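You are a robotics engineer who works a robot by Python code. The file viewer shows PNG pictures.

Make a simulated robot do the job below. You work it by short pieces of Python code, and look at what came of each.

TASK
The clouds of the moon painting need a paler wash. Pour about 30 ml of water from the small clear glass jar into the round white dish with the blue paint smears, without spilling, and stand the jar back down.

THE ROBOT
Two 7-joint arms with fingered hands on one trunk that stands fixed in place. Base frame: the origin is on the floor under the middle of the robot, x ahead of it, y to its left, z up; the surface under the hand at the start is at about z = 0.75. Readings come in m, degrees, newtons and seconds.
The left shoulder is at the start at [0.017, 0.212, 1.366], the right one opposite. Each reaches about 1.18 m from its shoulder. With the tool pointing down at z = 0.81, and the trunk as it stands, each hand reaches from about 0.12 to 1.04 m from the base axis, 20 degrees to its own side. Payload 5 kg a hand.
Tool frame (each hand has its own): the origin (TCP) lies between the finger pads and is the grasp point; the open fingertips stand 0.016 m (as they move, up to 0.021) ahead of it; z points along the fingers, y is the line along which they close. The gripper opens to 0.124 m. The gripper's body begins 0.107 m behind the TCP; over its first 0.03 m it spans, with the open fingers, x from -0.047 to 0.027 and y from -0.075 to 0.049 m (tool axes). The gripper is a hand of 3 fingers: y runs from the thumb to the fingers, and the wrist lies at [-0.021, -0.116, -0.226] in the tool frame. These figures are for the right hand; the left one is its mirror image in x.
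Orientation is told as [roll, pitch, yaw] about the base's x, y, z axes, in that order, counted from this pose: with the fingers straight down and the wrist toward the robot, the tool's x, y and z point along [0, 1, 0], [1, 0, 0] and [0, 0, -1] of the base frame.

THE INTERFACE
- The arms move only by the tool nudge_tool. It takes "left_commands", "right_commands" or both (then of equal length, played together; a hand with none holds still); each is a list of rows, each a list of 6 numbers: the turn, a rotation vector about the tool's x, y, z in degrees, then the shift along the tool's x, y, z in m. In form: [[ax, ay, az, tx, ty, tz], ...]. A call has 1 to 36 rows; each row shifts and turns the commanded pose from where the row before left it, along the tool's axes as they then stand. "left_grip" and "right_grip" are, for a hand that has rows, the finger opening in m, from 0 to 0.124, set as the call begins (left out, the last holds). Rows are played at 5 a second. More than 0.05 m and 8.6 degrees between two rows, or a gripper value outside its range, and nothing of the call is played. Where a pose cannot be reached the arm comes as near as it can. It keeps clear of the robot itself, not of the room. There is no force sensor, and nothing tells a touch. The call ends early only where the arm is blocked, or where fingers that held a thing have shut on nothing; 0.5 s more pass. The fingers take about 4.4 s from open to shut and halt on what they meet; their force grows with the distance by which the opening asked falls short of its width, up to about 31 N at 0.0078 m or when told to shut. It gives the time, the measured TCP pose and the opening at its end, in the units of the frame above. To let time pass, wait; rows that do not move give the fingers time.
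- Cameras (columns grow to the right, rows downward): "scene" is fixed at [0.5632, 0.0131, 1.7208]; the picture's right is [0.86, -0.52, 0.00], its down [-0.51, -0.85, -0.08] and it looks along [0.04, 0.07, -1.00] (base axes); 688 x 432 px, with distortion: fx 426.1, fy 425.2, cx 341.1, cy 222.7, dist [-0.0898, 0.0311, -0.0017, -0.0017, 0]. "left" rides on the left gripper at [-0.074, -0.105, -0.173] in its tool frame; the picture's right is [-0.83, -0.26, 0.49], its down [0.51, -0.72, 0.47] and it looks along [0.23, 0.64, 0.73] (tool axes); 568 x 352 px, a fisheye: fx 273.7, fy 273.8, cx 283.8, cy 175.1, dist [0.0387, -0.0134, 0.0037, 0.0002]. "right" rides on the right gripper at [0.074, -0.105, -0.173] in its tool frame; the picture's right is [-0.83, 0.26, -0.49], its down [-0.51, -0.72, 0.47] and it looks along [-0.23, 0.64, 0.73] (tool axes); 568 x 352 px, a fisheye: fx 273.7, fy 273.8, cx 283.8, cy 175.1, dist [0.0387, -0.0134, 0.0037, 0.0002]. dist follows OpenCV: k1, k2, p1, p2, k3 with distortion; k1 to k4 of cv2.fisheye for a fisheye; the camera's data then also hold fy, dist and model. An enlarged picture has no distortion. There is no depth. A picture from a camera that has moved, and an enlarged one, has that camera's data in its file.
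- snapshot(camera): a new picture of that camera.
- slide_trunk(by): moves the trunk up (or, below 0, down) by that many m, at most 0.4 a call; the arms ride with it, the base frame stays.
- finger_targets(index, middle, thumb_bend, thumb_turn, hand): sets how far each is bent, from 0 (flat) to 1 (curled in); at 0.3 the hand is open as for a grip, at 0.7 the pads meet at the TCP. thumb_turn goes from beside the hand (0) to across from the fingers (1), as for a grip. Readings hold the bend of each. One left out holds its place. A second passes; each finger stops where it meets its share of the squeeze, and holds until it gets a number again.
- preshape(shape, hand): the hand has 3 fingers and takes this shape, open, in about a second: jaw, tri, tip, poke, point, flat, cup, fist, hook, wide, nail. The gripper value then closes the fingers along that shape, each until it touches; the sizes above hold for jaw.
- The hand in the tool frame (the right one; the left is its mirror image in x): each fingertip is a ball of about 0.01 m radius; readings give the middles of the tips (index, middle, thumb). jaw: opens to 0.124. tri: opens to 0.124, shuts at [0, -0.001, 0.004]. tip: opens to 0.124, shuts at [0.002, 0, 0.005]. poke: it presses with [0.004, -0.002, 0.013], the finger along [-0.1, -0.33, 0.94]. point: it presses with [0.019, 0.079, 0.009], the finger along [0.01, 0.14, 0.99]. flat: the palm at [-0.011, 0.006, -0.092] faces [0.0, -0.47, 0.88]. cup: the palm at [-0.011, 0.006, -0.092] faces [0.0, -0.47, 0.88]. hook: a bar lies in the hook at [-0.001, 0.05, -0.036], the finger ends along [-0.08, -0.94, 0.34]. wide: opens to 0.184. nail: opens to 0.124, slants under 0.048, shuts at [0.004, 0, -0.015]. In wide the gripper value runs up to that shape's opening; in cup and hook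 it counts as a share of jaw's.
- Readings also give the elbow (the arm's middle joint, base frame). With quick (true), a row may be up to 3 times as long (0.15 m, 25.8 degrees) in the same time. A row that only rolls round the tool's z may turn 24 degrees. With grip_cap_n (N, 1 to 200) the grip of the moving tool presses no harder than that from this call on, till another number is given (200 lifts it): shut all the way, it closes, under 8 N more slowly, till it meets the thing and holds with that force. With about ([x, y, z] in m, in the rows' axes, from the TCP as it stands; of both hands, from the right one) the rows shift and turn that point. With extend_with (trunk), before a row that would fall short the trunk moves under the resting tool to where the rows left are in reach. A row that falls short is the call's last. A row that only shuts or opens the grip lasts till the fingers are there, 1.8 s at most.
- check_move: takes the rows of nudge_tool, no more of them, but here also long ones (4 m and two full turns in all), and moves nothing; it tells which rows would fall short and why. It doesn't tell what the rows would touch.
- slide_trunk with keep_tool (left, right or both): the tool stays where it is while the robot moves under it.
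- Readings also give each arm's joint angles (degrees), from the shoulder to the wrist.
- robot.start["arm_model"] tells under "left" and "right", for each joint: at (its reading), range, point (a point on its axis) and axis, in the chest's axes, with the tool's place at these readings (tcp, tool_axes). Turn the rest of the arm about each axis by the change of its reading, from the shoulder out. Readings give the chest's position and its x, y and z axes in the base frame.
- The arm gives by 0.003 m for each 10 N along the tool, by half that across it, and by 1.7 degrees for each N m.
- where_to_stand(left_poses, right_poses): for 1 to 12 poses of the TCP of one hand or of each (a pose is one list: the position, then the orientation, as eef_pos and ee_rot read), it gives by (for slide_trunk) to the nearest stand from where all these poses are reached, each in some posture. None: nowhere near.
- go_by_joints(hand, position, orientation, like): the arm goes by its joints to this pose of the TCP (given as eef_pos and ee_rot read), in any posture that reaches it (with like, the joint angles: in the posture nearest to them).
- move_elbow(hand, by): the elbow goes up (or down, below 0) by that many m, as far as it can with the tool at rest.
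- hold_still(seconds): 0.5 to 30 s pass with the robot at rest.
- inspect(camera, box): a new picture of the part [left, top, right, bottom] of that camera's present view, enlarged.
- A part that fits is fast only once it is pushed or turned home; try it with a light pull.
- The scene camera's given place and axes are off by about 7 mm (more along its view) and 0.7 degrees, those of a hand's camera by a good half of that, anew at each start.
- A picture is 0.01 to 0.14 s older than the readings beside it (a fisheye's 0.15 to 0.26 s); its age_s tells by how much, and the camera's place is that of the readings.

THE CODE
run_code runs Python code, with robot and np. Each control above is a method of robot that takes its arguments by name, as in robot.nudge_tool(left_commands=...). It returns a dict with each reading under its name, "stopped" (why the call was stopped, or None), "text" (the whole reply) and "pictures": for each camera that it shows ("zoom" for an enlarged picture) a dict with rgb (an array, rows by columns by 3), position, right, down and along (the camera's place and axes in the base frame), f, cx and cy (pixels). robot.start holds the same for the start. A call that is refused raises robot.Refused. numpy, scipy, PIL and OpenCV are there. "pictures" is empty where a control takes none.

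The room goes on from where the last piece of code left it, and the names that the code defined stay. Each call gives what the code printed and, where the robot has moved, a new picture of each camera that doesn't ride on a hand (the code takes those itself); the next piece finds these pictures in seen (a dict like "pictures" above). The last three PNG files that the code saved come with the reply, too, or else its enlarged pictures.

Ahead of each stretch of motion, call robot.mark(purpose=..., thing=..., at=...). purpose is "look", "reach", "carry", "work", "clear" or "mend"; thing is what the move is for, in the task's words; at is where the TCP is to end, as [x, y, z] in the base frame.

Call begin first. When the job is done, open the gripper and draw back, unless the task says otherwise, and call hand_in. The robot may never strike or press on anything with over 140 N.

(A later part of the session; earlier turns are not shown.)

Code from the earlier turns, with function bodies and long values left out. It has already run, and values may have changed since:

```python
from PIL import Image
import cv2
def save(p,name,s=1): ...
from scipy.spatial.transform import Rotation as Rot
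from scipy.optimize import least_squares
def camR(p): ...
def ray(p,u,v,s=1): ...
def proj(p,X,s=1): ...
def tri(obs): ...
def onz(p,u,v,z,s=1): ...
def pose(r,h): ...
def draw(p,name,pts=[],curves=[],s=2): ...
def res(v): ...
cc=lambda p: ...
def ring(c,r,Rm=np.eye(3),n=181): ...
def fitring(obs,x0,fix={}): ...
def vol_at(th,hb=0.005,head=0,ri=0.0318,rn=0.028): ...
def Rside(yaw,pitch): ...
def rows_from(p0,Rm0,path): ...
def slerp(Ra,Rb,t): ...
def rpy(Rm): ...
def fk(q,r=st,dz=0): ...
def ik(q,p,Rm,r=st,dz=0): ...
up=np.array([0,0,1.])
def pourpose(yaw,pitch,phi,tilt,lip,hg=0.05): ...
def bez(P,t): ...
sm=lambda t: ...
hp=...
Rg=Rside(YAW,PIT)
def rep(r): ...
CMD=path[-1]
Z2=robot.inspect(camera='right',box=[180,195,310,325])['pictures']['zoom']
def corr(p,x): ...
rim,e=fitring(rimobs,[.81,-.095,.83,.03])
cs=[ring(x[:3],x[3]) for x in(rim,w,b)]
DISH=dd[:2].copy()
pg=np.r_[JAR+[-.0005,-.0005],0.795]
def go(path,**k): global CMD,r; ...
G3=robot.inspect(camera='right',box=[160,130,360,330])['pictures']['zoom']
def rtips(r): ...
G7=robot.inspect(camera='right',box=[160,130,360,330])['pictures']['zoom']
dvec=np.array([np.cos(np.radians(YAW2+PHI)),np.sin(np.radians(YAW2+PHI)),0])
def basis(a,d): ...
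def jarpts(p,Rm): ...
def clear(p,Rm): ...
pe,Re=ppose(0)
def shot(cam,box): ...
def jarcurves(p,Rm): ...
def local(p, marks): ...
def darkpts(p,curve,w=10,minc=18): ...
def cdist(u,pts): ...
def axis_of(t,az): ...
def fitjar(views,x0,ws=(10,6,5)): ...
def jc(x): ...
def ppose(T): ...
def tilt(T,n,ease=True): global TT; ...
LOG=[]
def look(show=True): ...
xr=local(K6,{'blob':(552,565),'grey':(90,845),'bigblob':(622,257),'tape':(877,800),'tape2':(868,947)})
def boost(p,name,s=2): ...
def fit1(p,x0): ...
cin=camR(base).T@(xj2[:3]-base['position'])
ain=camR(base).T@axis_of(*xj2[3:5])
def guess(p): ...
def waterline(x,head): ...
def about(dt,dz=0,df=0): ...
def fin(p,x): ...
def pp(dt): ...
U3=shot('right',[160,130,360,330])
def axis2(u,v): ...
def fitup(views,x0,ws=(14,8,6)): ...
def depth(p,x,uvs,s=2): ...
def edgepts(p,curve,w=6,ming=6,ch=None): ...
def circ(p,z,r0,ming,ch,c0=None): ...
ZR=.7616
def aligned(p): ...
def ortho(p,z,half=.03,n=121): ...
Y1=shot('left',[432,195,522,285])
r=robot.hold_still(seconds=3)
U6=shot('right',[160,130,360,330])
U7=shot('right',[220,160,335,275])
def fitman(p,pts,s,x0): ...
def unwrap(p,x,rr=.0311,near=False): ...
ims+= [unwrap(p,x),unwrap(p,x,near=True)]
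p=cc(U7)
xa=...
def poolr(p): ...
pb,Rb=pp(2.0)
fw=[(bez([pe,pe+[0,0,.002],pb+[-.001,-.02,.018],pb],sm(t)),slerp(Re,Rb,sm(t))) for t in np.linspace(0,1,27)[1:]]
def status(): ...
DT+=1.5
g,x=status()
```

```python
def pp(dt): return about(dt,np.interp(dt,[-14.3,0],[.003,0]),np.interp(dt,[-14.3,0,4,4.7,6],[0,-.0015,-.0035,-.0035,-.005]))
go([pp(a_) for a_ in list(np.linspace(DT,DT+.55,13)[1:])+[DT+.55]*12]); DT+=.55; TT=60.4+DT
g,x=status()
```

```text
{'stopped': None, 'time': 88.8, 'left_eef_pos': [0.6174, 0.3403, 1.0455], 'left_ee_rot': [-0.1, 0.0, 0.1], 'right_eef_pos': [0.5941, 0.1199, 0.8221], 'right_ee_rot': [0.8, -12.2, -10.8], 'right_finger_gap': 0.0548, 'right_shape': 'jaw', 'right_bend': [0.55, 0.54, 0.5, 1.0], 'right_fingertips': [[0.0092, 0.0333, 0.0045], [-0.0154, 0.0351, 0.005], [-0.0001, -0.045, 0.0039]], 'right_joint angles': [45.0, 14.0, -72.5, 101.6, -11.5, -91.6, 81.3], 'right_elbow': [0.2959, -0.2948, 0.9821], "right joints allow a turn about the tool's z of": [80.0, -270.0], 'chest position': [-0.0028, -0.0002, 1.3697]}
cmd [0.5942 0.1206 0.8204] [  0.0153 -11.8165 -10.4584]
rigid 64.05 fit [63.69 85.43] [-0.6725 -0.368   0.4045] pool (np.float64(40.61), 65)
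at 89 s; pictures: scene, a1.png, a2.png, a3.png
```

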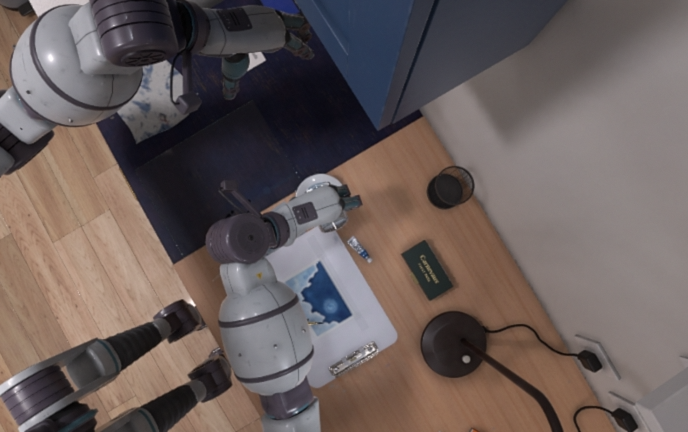

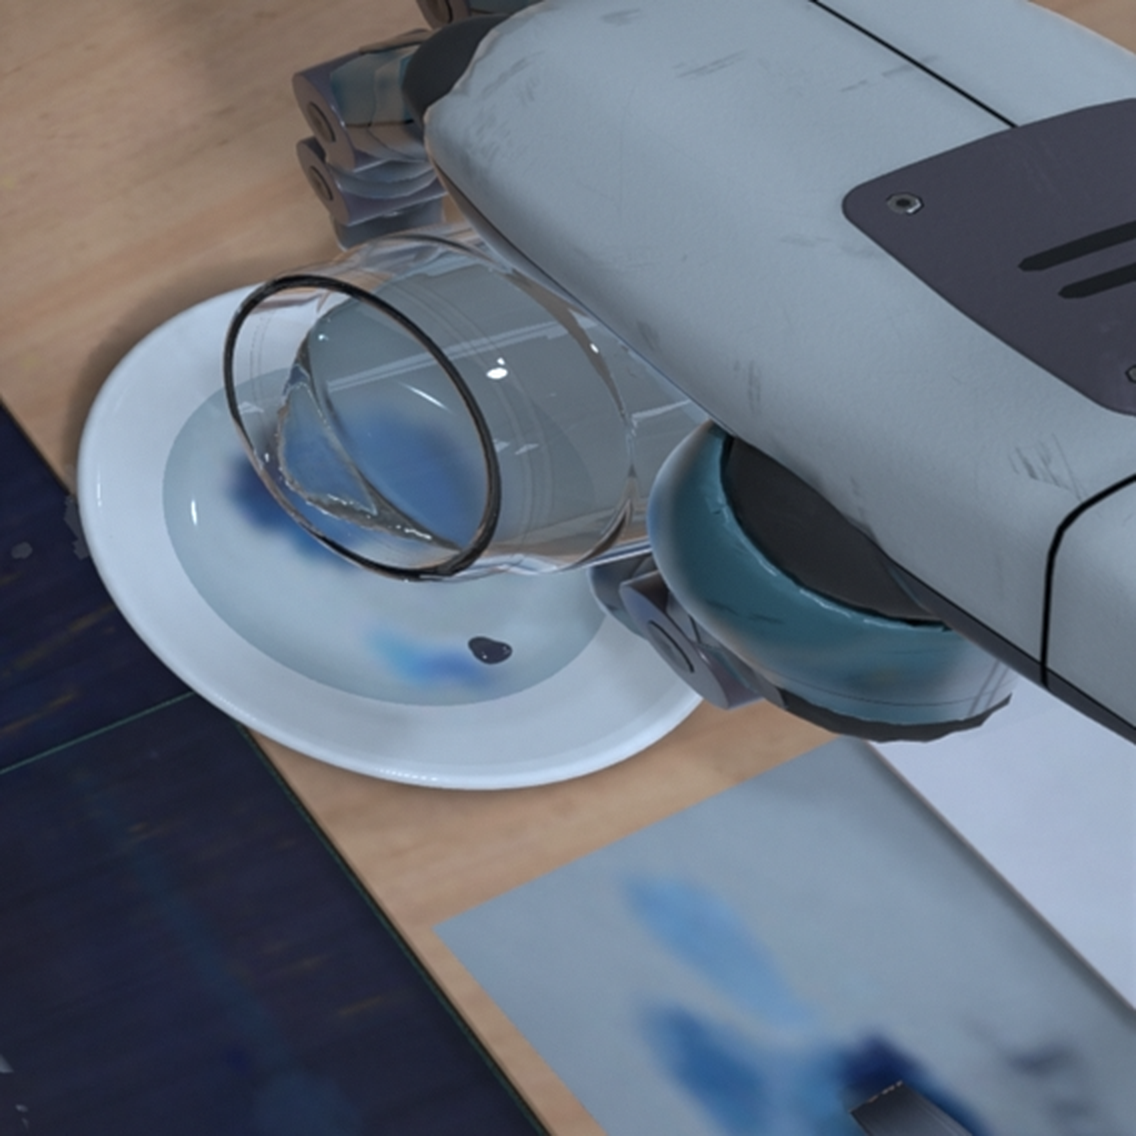

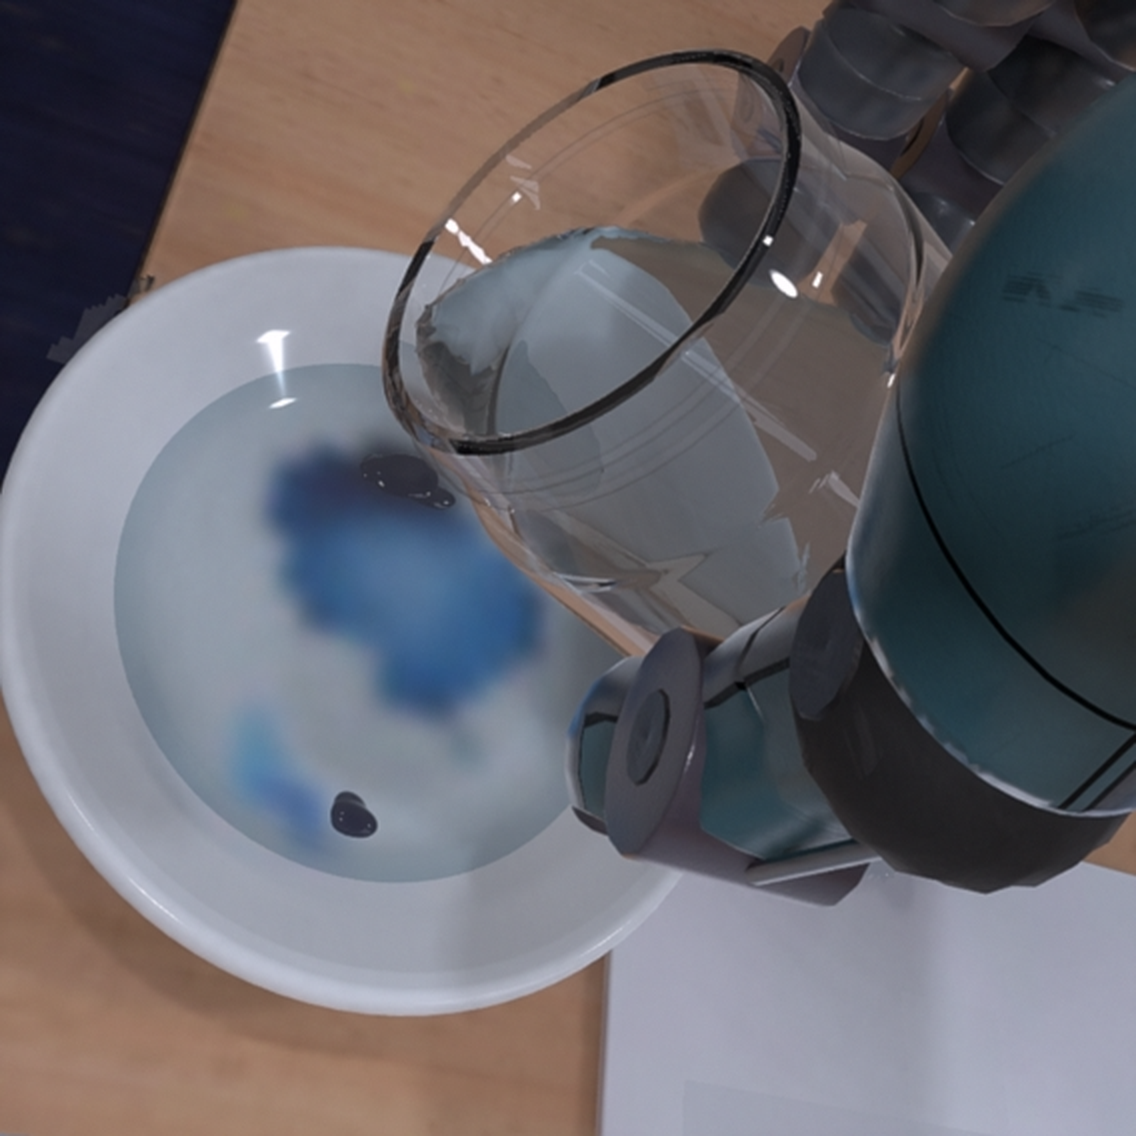

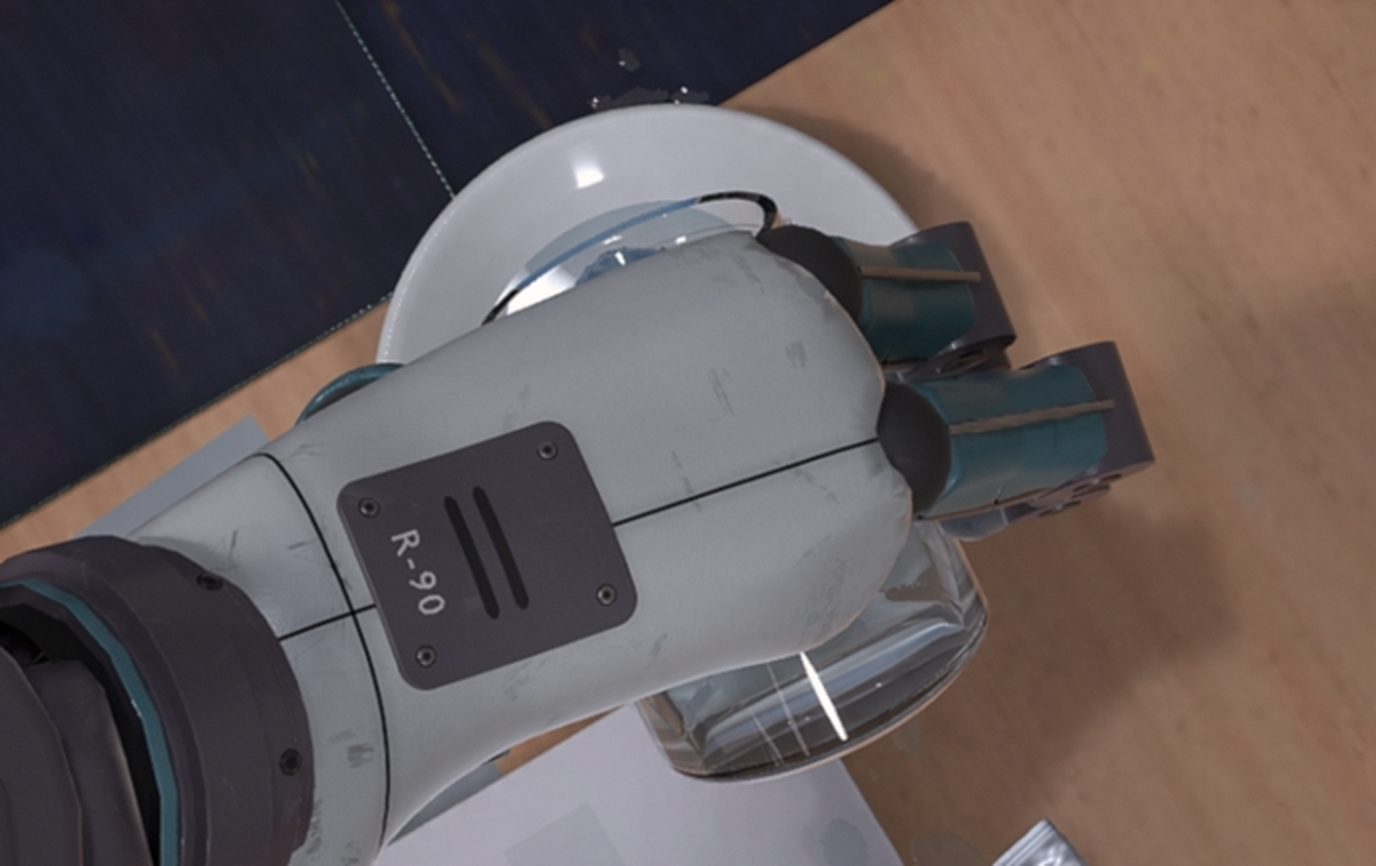

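```python
go([pp(a_) for a_ in list(np.linspace(DT,DT+.55,9)[1:])+[DT+.55]*12]); DT+=.55; TT=60.4+DT
g,x=status()
```

```text
{'stopped': None, 'time': 92.9, 'left_eef_pos': [0.6174, 0.3403, 1.0455], 'left_ee_rot': [-0.1, 0.0, 0.1], 'right_eef_pos': [0.5931, 0.1195, 0.8235], 'right_ee_rot': [-0.4, -12.4, -10.6], 'right_finger_gap': 0.0548, 'right_shape': 'jaw', 'right_bend': [0.55, 0.54, 0.5, 1.0], 'right_fingertips': [[0.0092, 0.0333, 0.0045], [-0.0154, 0.0351, 0.005], [-0.0001, -0.045, 0.0039]], 'right_joint angles': [45.3, 13.6, -72.7, 101.2, -11.6, -92.2, 80.7], 'right_elbow': [0.2951, -0.2934, 0.9847], "right joints allow a turn about the tool's z of": [80.0, -270.0], 'chest position': [-0.0029, -0.0002, 1.3697]}
cmd [0.5942 0.1205 0.8201] [ -0.5442 -11.8683 -10.3436]
rigid 65.22 fit [64.88 85.52] [-0.7091 -0.3191  0.4715] pool (np.float64(39.3), 60)
at 93 s; pictures: scene, a1.png, a2.png, a3.png
```

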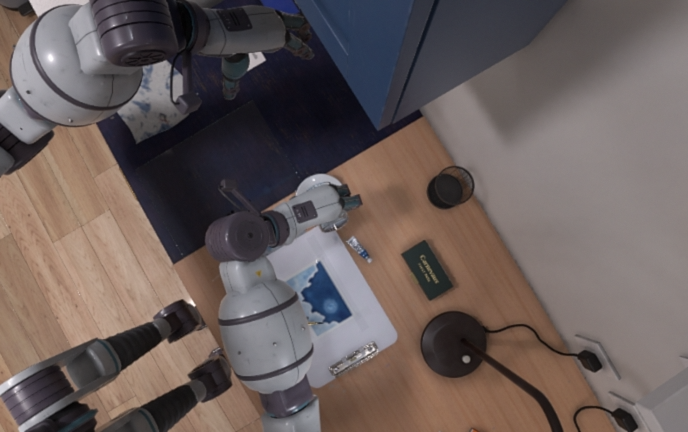

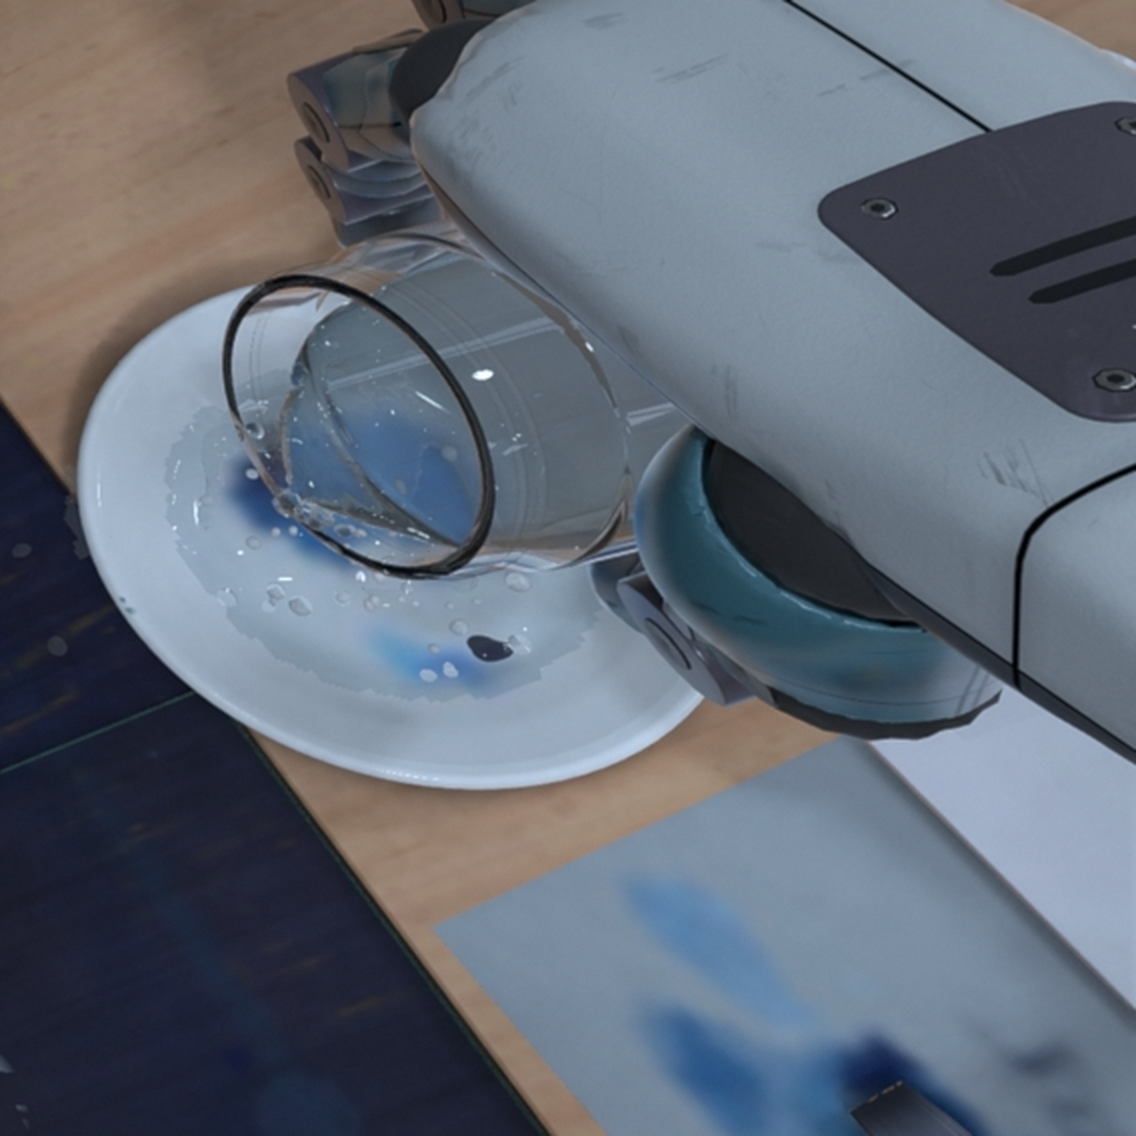

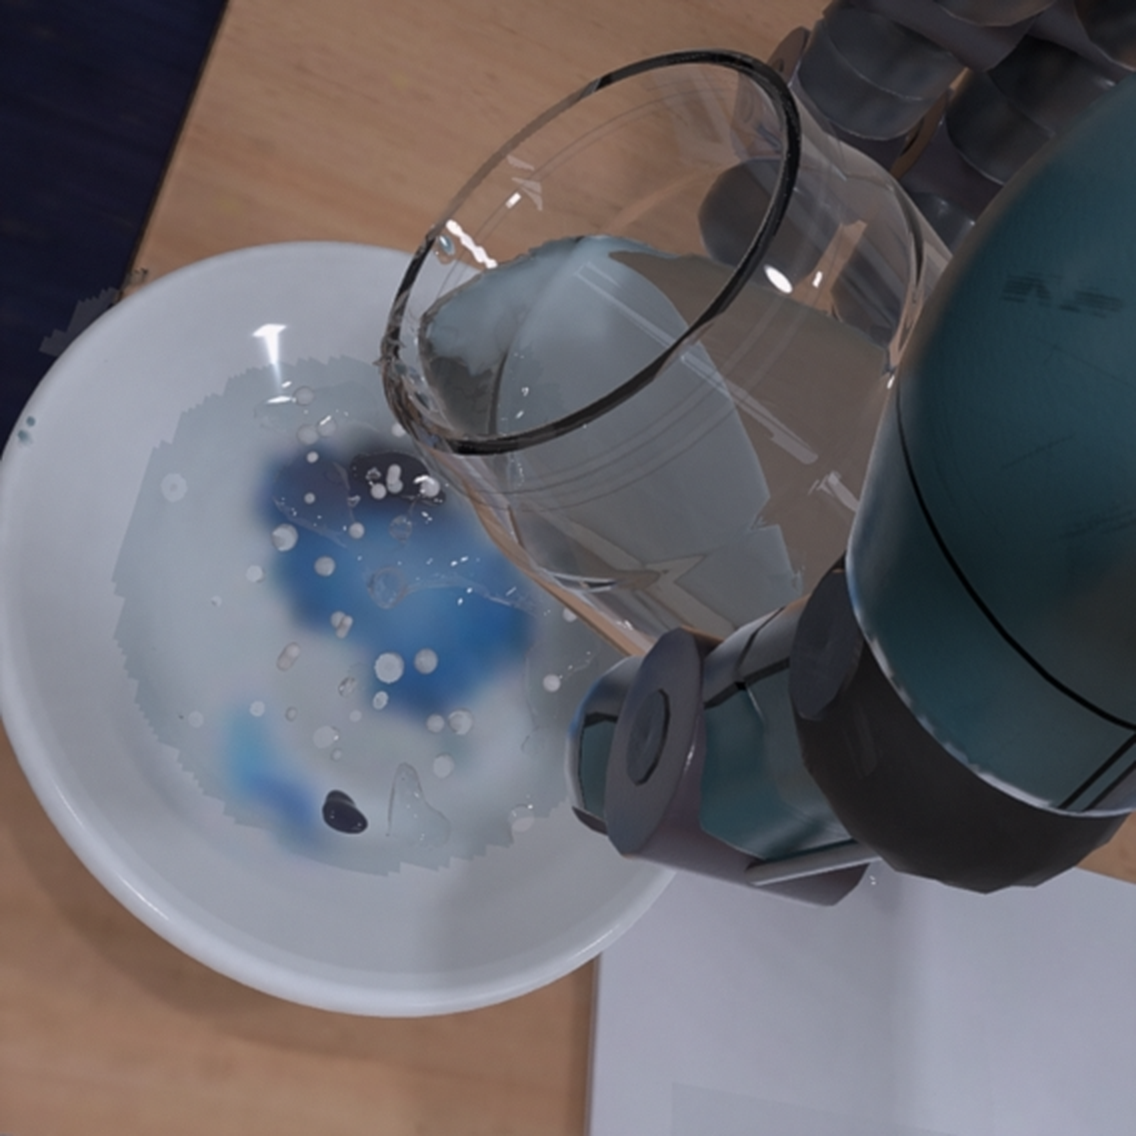

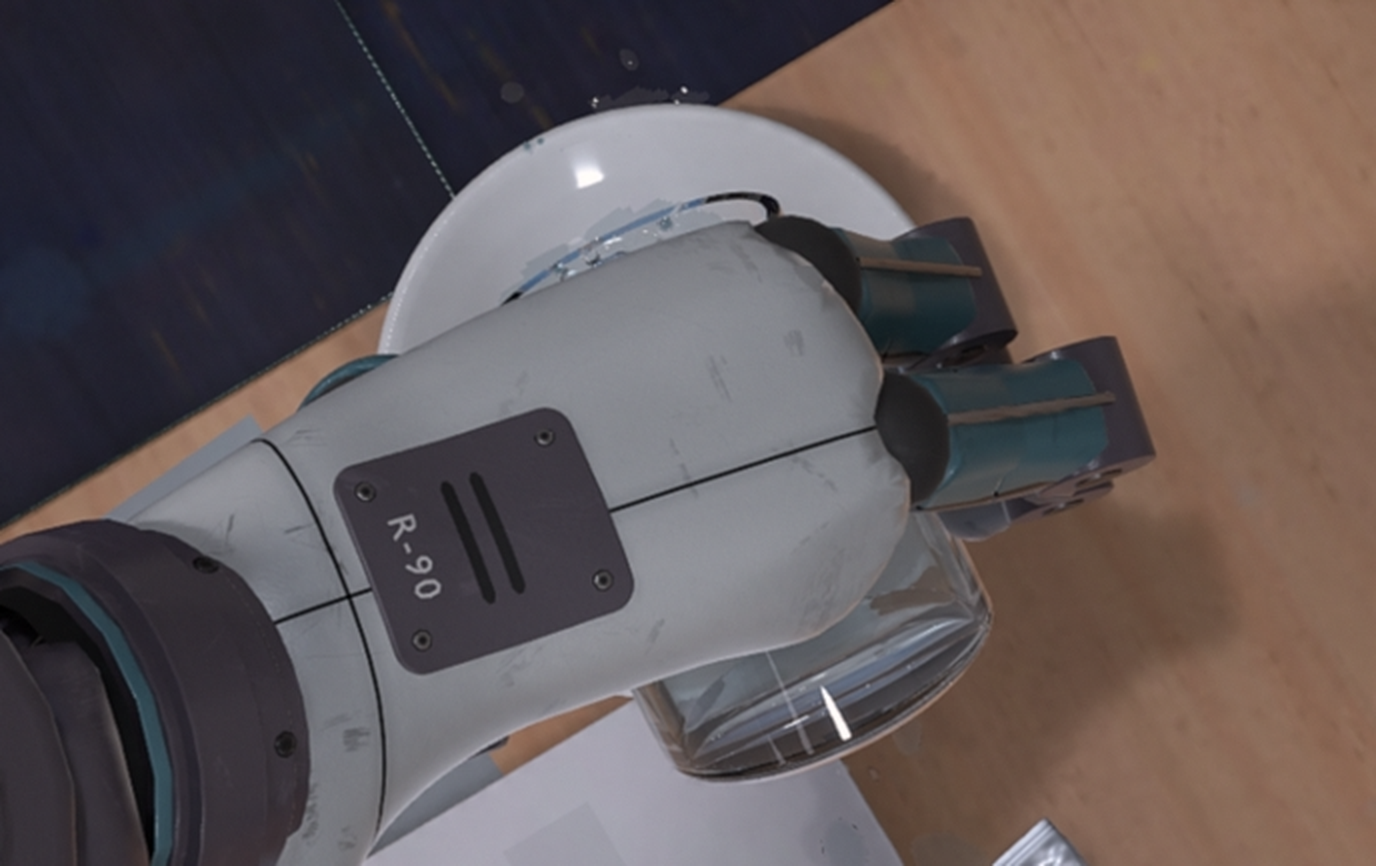

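```python
pa,Ra=CMD
back=[(bez([pa,pa+[-.001,-.02,.018],pe+[0,0,.002],pe],sm(t)),slerp(Ra,Re,sm(t))) for t in np.linspace(0,1,19)[1:]]
robot.mark(purpose='work',thing='pour water from the jar into the round white dish',at=list(map(float,pe)))
go(back)
V1=shot('right',[220,160,335,275]);V2=shot('left',[432,195,522,285]);print(poolr(V2))
robot.hold_still(seconds=3)
V3=shot('right',[220,160,335,275]);V4=shot('left',[432,195,522,285]);print(poolr(V4))
def carryx(p_from,x,p_to):
    c_=camR(p_to)@camR(p_from).T; a=c_@axis2(*x[3:5]); return np.r_[p_to['position']+c_@(x[:3]-p_from['position']),a[:2]/a[2]]
ims=[unwrap(cc(p_),carryx(cc(U7),xa,cc(p_))) for p_ in(U3,U7,V1,V3)]
Image.fromarray(np.vstack([np.hstack(ims[i:i+2]) for i in(0,2)])).save('a1.png')
xb=carryx(cc(U7),xa,cc(V3)); draw(cc(V3),'a2.png',[],[ring(xb[:3],.0288,basis(axis2(*xb[3:5]),dvec))]); save(V4,'a3.png',1.5)
```

```text
{'stopped': None, 'time': 97.4, 'left_eef_pos': [0.6175, 0.3401, 1.0455], 'left_ee_rot': [-0.1, 0.1, 0.1], 'right_eef_pos': [0.5907, 0.0905, 0.8481], 'right_ee_rot': [65.3, -0.1, -18.2], 'right_finger_gap': 0.0548, 'right_shape': 'jaw', 'right_bend': [0.55, 0.54, 0.5, 1.0], 'right_fingertips': [[0.0092, 0.0333, 0.0045], [-0.0154, 0.0351, 0.005], [-0.0001, -0.045, 0.0039]], 'right_joint angles': [22.1, 28.3, -50.6, 106.4, -15.4, -28.3, 119.9], 'right_elbow': [0.1248, -0.4134, 0.9421], "right joints allow a turn about the tool's z of": [150.0, -310.0], 'chest position': [-0.0028, -0.001, 1.3689]}
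cmd [0.5906 0.0924 0.845 ] [ 65.   0. -18.]
(np.float64(41.96), 65)
(np.float64(42.01), 65)
at 100 s; pictures: scene, a1.png, a2.png, a3.png
```

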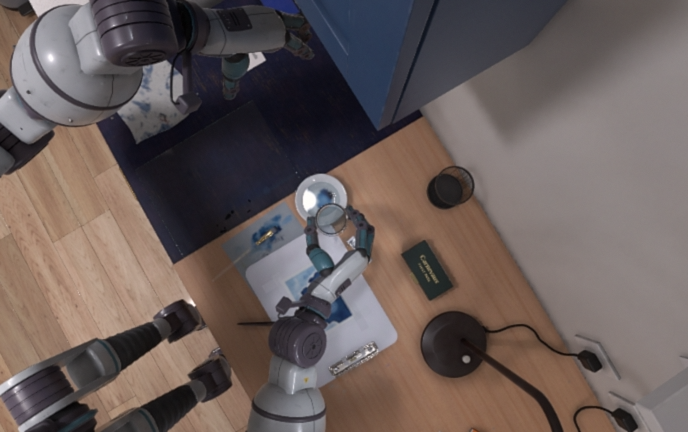

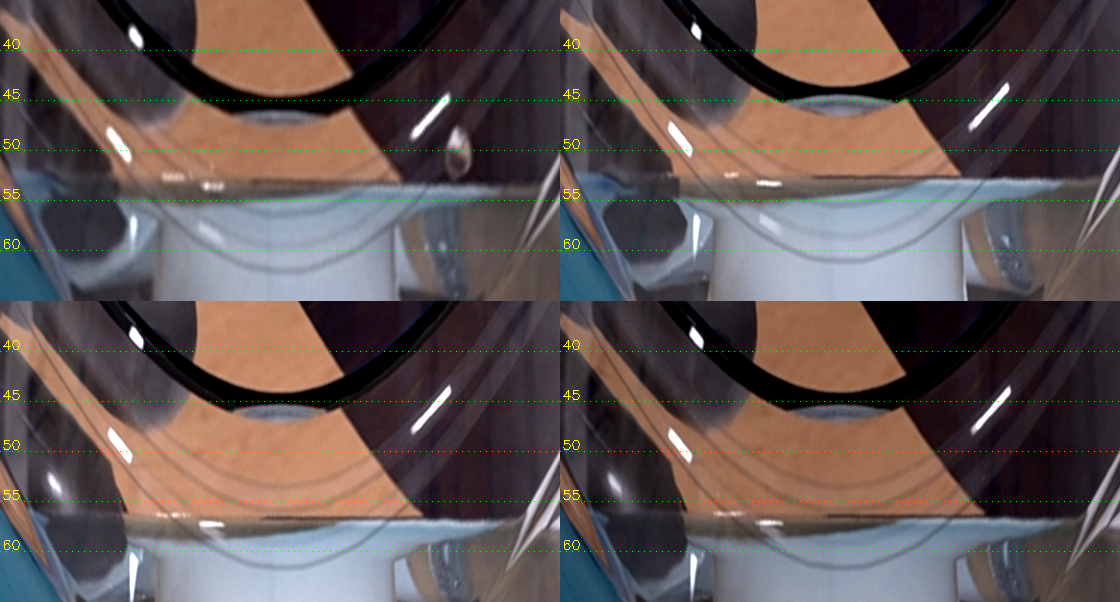

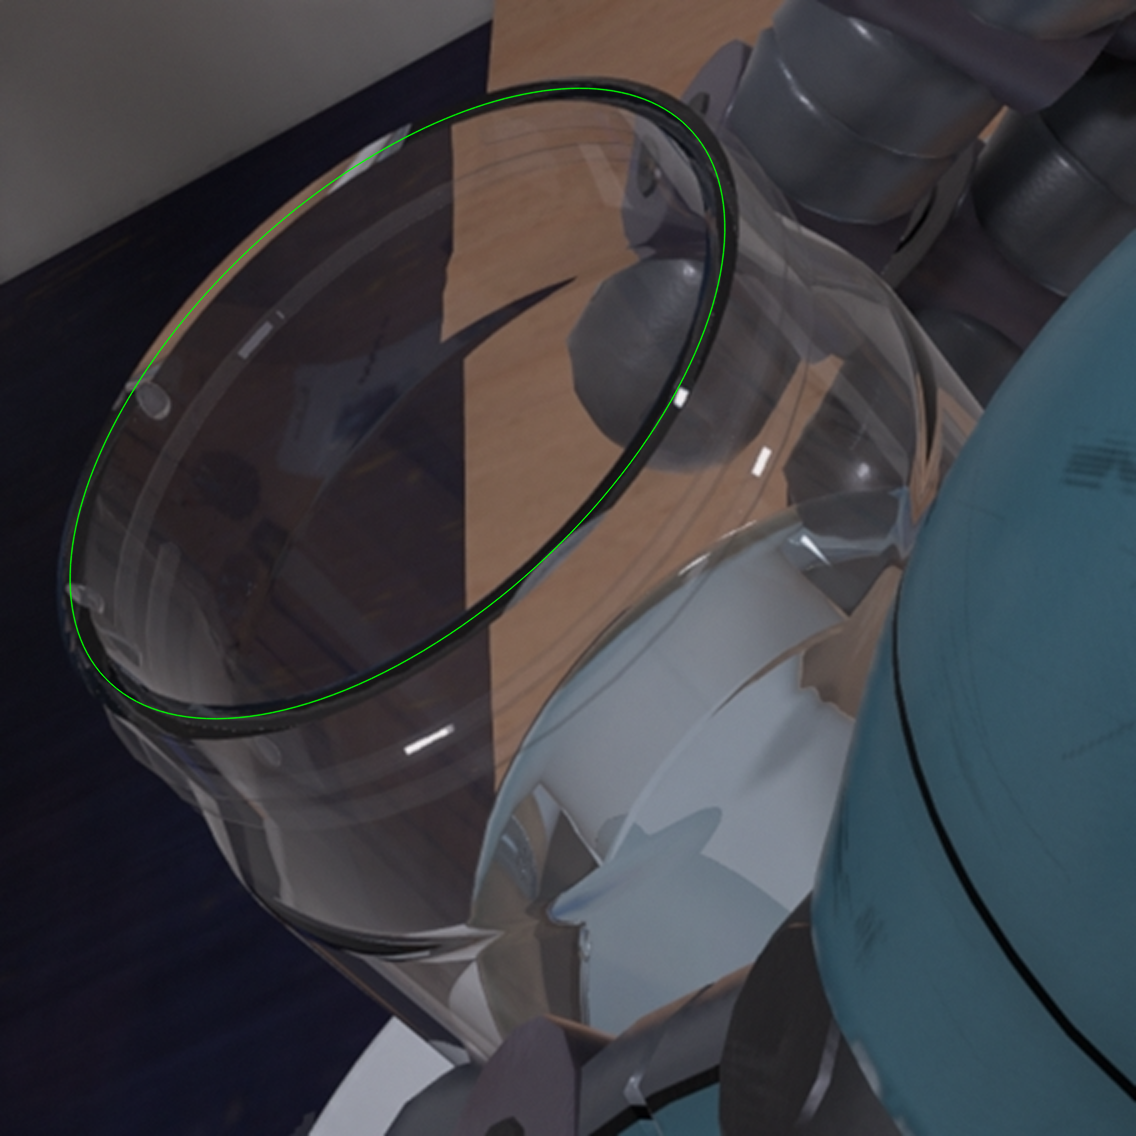

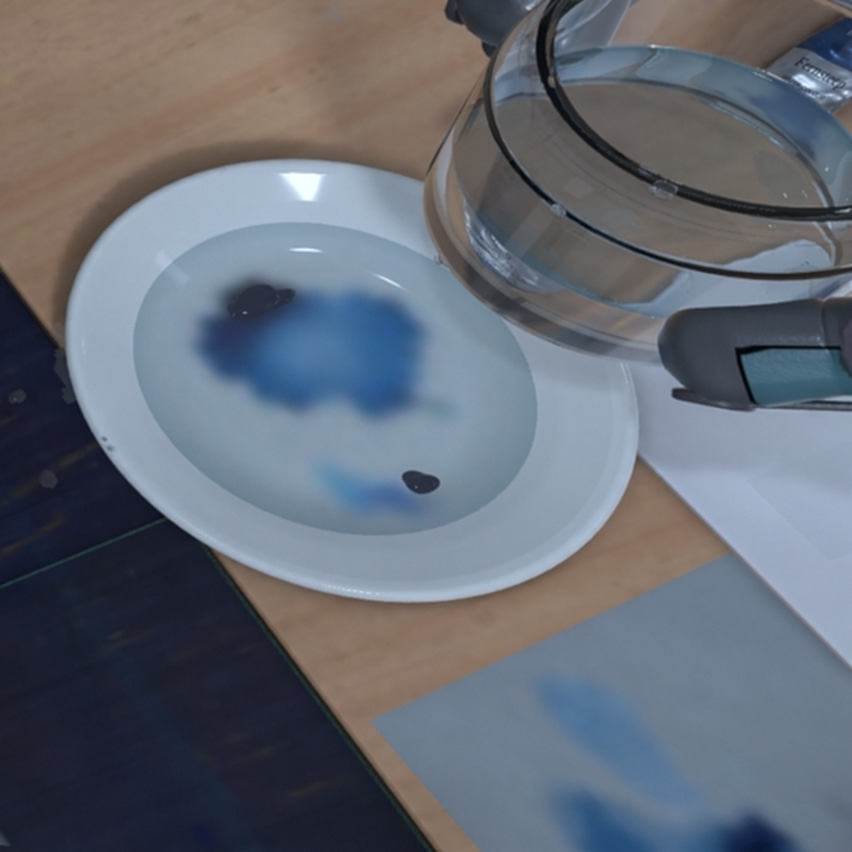

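```python
pm,Rm_=pose(r,'right'); at_=Rm_.T@axis2(*xb[3:5]); a=Rg@at_; print('lean',np.degrees(a[:2]))
Rp=Rot.from_rotvec(np.cross(a,up)).as_matrix()@Rg
above=pg+[0,0,.008]
ctrl=[pe,pe+[.03,-.07,.005],pg+[-.07,.03,.065],pg+[0,0,.075],pg+[0,0,.05],above]
ret=[(bez(ctrl,sm(t)),slerp(Re,Rp,sm(t/.7))) for t in np.linspace(0,1,27)[1:]]
def boxgap(p,Rm):
    J=jarpts(p,Rm); d=np.maximum(np.maximum([.683,-.173,0]-J,J-[.747,-.048,.766]),0); return np.linalg.norm(d,axis=1).min()
print('stem',min(np.hypot(*((p+hp@Rm.T)[:,:2]-[.70,-.285]).T).min() for p,Rm in ret),'cup',min(np.hypot(*((p+Rm@[0,-.045,.005])[:2]-[.846,.021])) for p,Rm in ret)-.055,'box',min(boxgap(*w_) for w_ in ret))
assert min(boxgap(*w_) for w_ in ret)>.018
robot.mark(purpose='carry',thing='small clear glass jar',at=list(map(float,pg)))
go(ret)
G9=shot('right',[160,130,360,330]);G10=shot('left',[470,35,550,115]);G11=shot('scene',[290,165,370,260])
p=cc(G9); a=camR(p)@ain; x9=fitup([p],np.r_[p['position']+camR(p)@cin,a[:2]/a[2]],(16,10,6,6))
save(G9,'a1.png',1.5);draw(cc(G10),'a2.png',[],cs);save(G11,'a3.png',2)
```

```text
lean [-1.1464 -0.6621]
stem 0.09443412759139777 cup 0.04074544302998608 box 0.027497665726059384
{'stopped': None, 'time': 106.0, 'left_eef_pos': [0.6174, 0.3402, 1.0456], 'left_ee_rot': [-0.1, 0.0, 0.1], 'right_eef_pos': [0.8067, -0.094, 0.8069], 'right_ee_rot': [64.3, 0.1, -55.4], 'right_finger_gap': 0.0548, 'right_shape': 'jaw', 'right_bend': [0.55, 0.54, 0.5, 1.0], 'right_fingertips': [[0.0092, 0.0333, 0.0045], [-0.0154, 0.0351, 0.005], [-0.0001, -0.045, 0.0039]], 'right_joint angles': [24.9, 13.7, -29.6, 83.4, -36.2, -37.3, 134.9], 'right_elbow': [0.1644, -0.3092, 0.9211], "right joints allow a turn about the tool's z of": [220.0, -50.0], 'chest position': [-0.0019, -0.0001, 1.3701]}
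cmd [ 0.8065 -0.0917  0.803 ] [ 63.6812   0.1152 -55.0013]
[360] 0.26 [ 0.8054 -0.0925  0.8494] [-0.4144 -0.3153]
at 106 s; pictures: scene, a1.png, a2.png, a3.png
```

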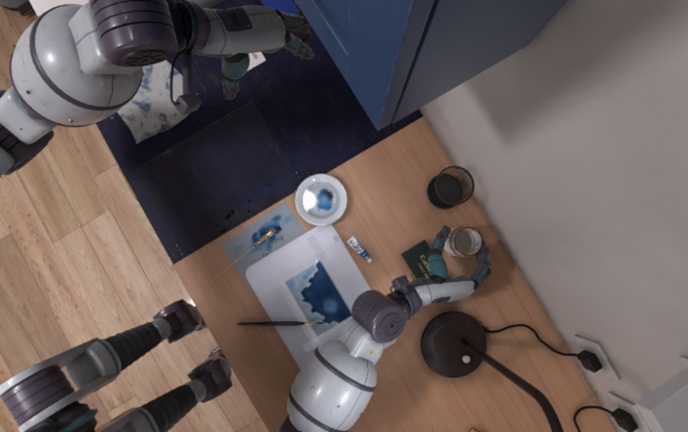

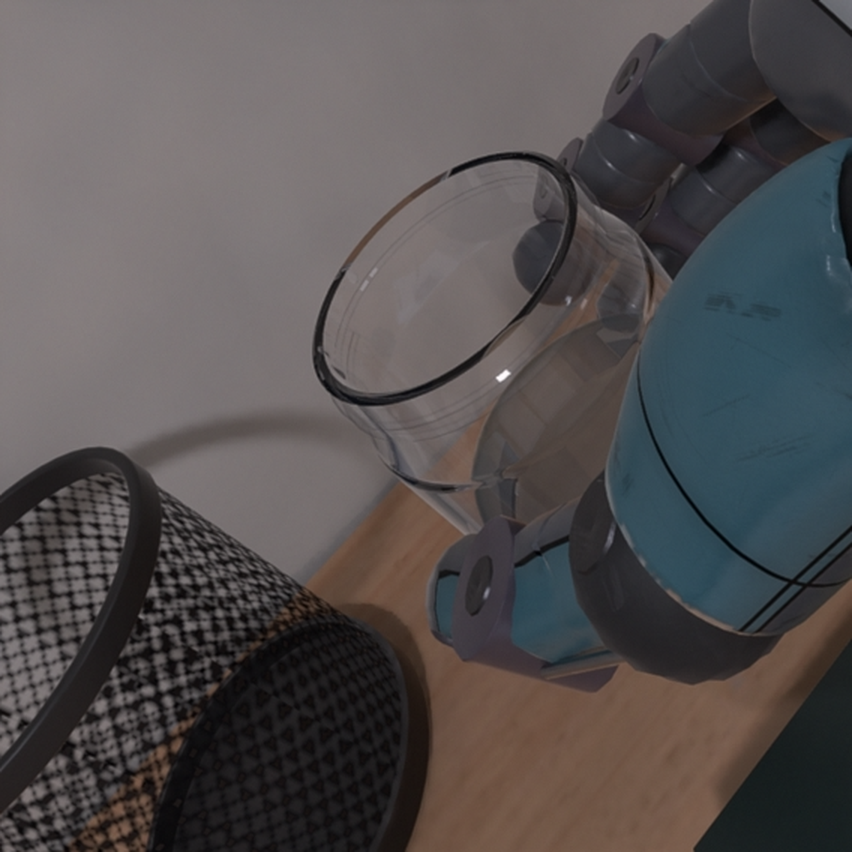

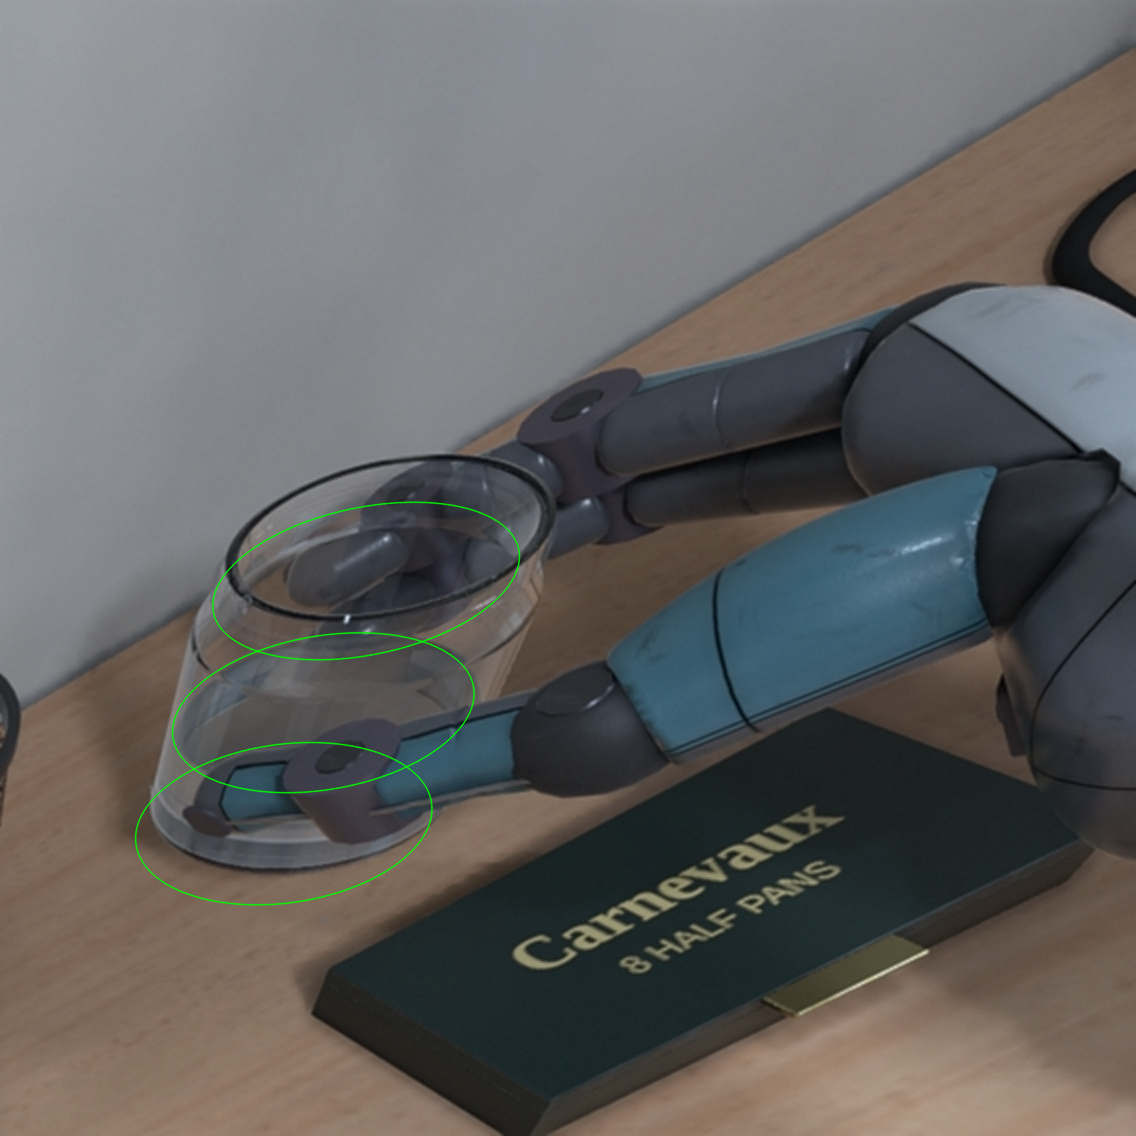

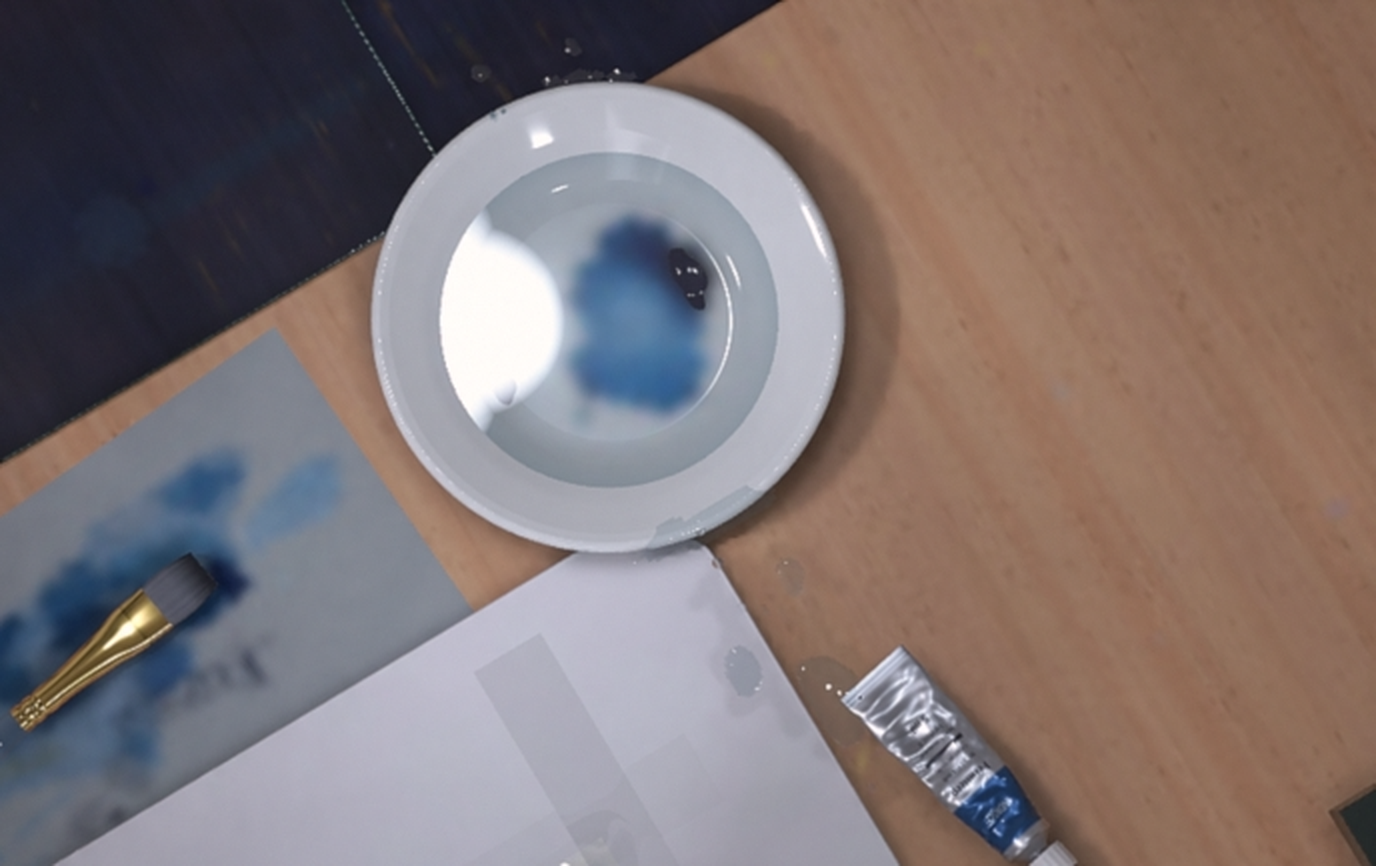

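```python
pa=CMD[0]; pdn=pa+[.002,.002,-.0145]
robot.mark(purpose='carry',thing='small clear glass jar',at=list(map(float,pdn)))
go([(pa+(pdn-pa)*sm(t),Rp) for t in np.linspace(0,1,7)[1:]])
G9=shot('right',[160,130,360,330]);G10=shot('left',[470,35,550,115])
p=cc(G9); a=camR(p)@ain; x9=fitup([p],np.r_[p['position']+camR(p)@cin,a[:2]/a[2]],(16,10,6,6))
draw(cc(G10),'a2.png',[],[cs[0],cs[2]])
```

```text
{'stopped': None, 'time': 107.6, 'left_eef_pos': [0.6169, 0.3402, 1.0455], 'left_ee_rot': [-0.1, 0.0, 0.1], 'right_eef_pos': [0.8089, -0.0917, 0.7944], 'right_ee_rot': [64.3, 0.1, -55.4], 'right_finger_gap': 0.0548, 'right_shape': 'jaw', 'right_bend': [0.55, 0.54, 0.5, 1.0], 'right_fingertips': [[0.0092, 0.0333, 0.0045], [-0.0154, 0.0351, 0.005], [-0.0001, -0.045, 0.0039]], 'right_joint angles': [25.0, 12.5, -29.0, 80.9, -38.3, -35.5, 136.2], 'right_elbow': [0.1647, -0.2987, 0.9177], "right joints allow a turn about the tool's z of": [220.0, -40.0], 'chest position': [-0.0038, -0.0004, 1.3707]}
cmd [ 0.8085 -0.0897  0.7885] [ 63.6812   0.1152 -55.0013]
[359] 0.26 [ 0.8087 -0.0901  0.837 ] [-0.3074 -0.1018]
at 108 s; pictures: scene, a2.png
```

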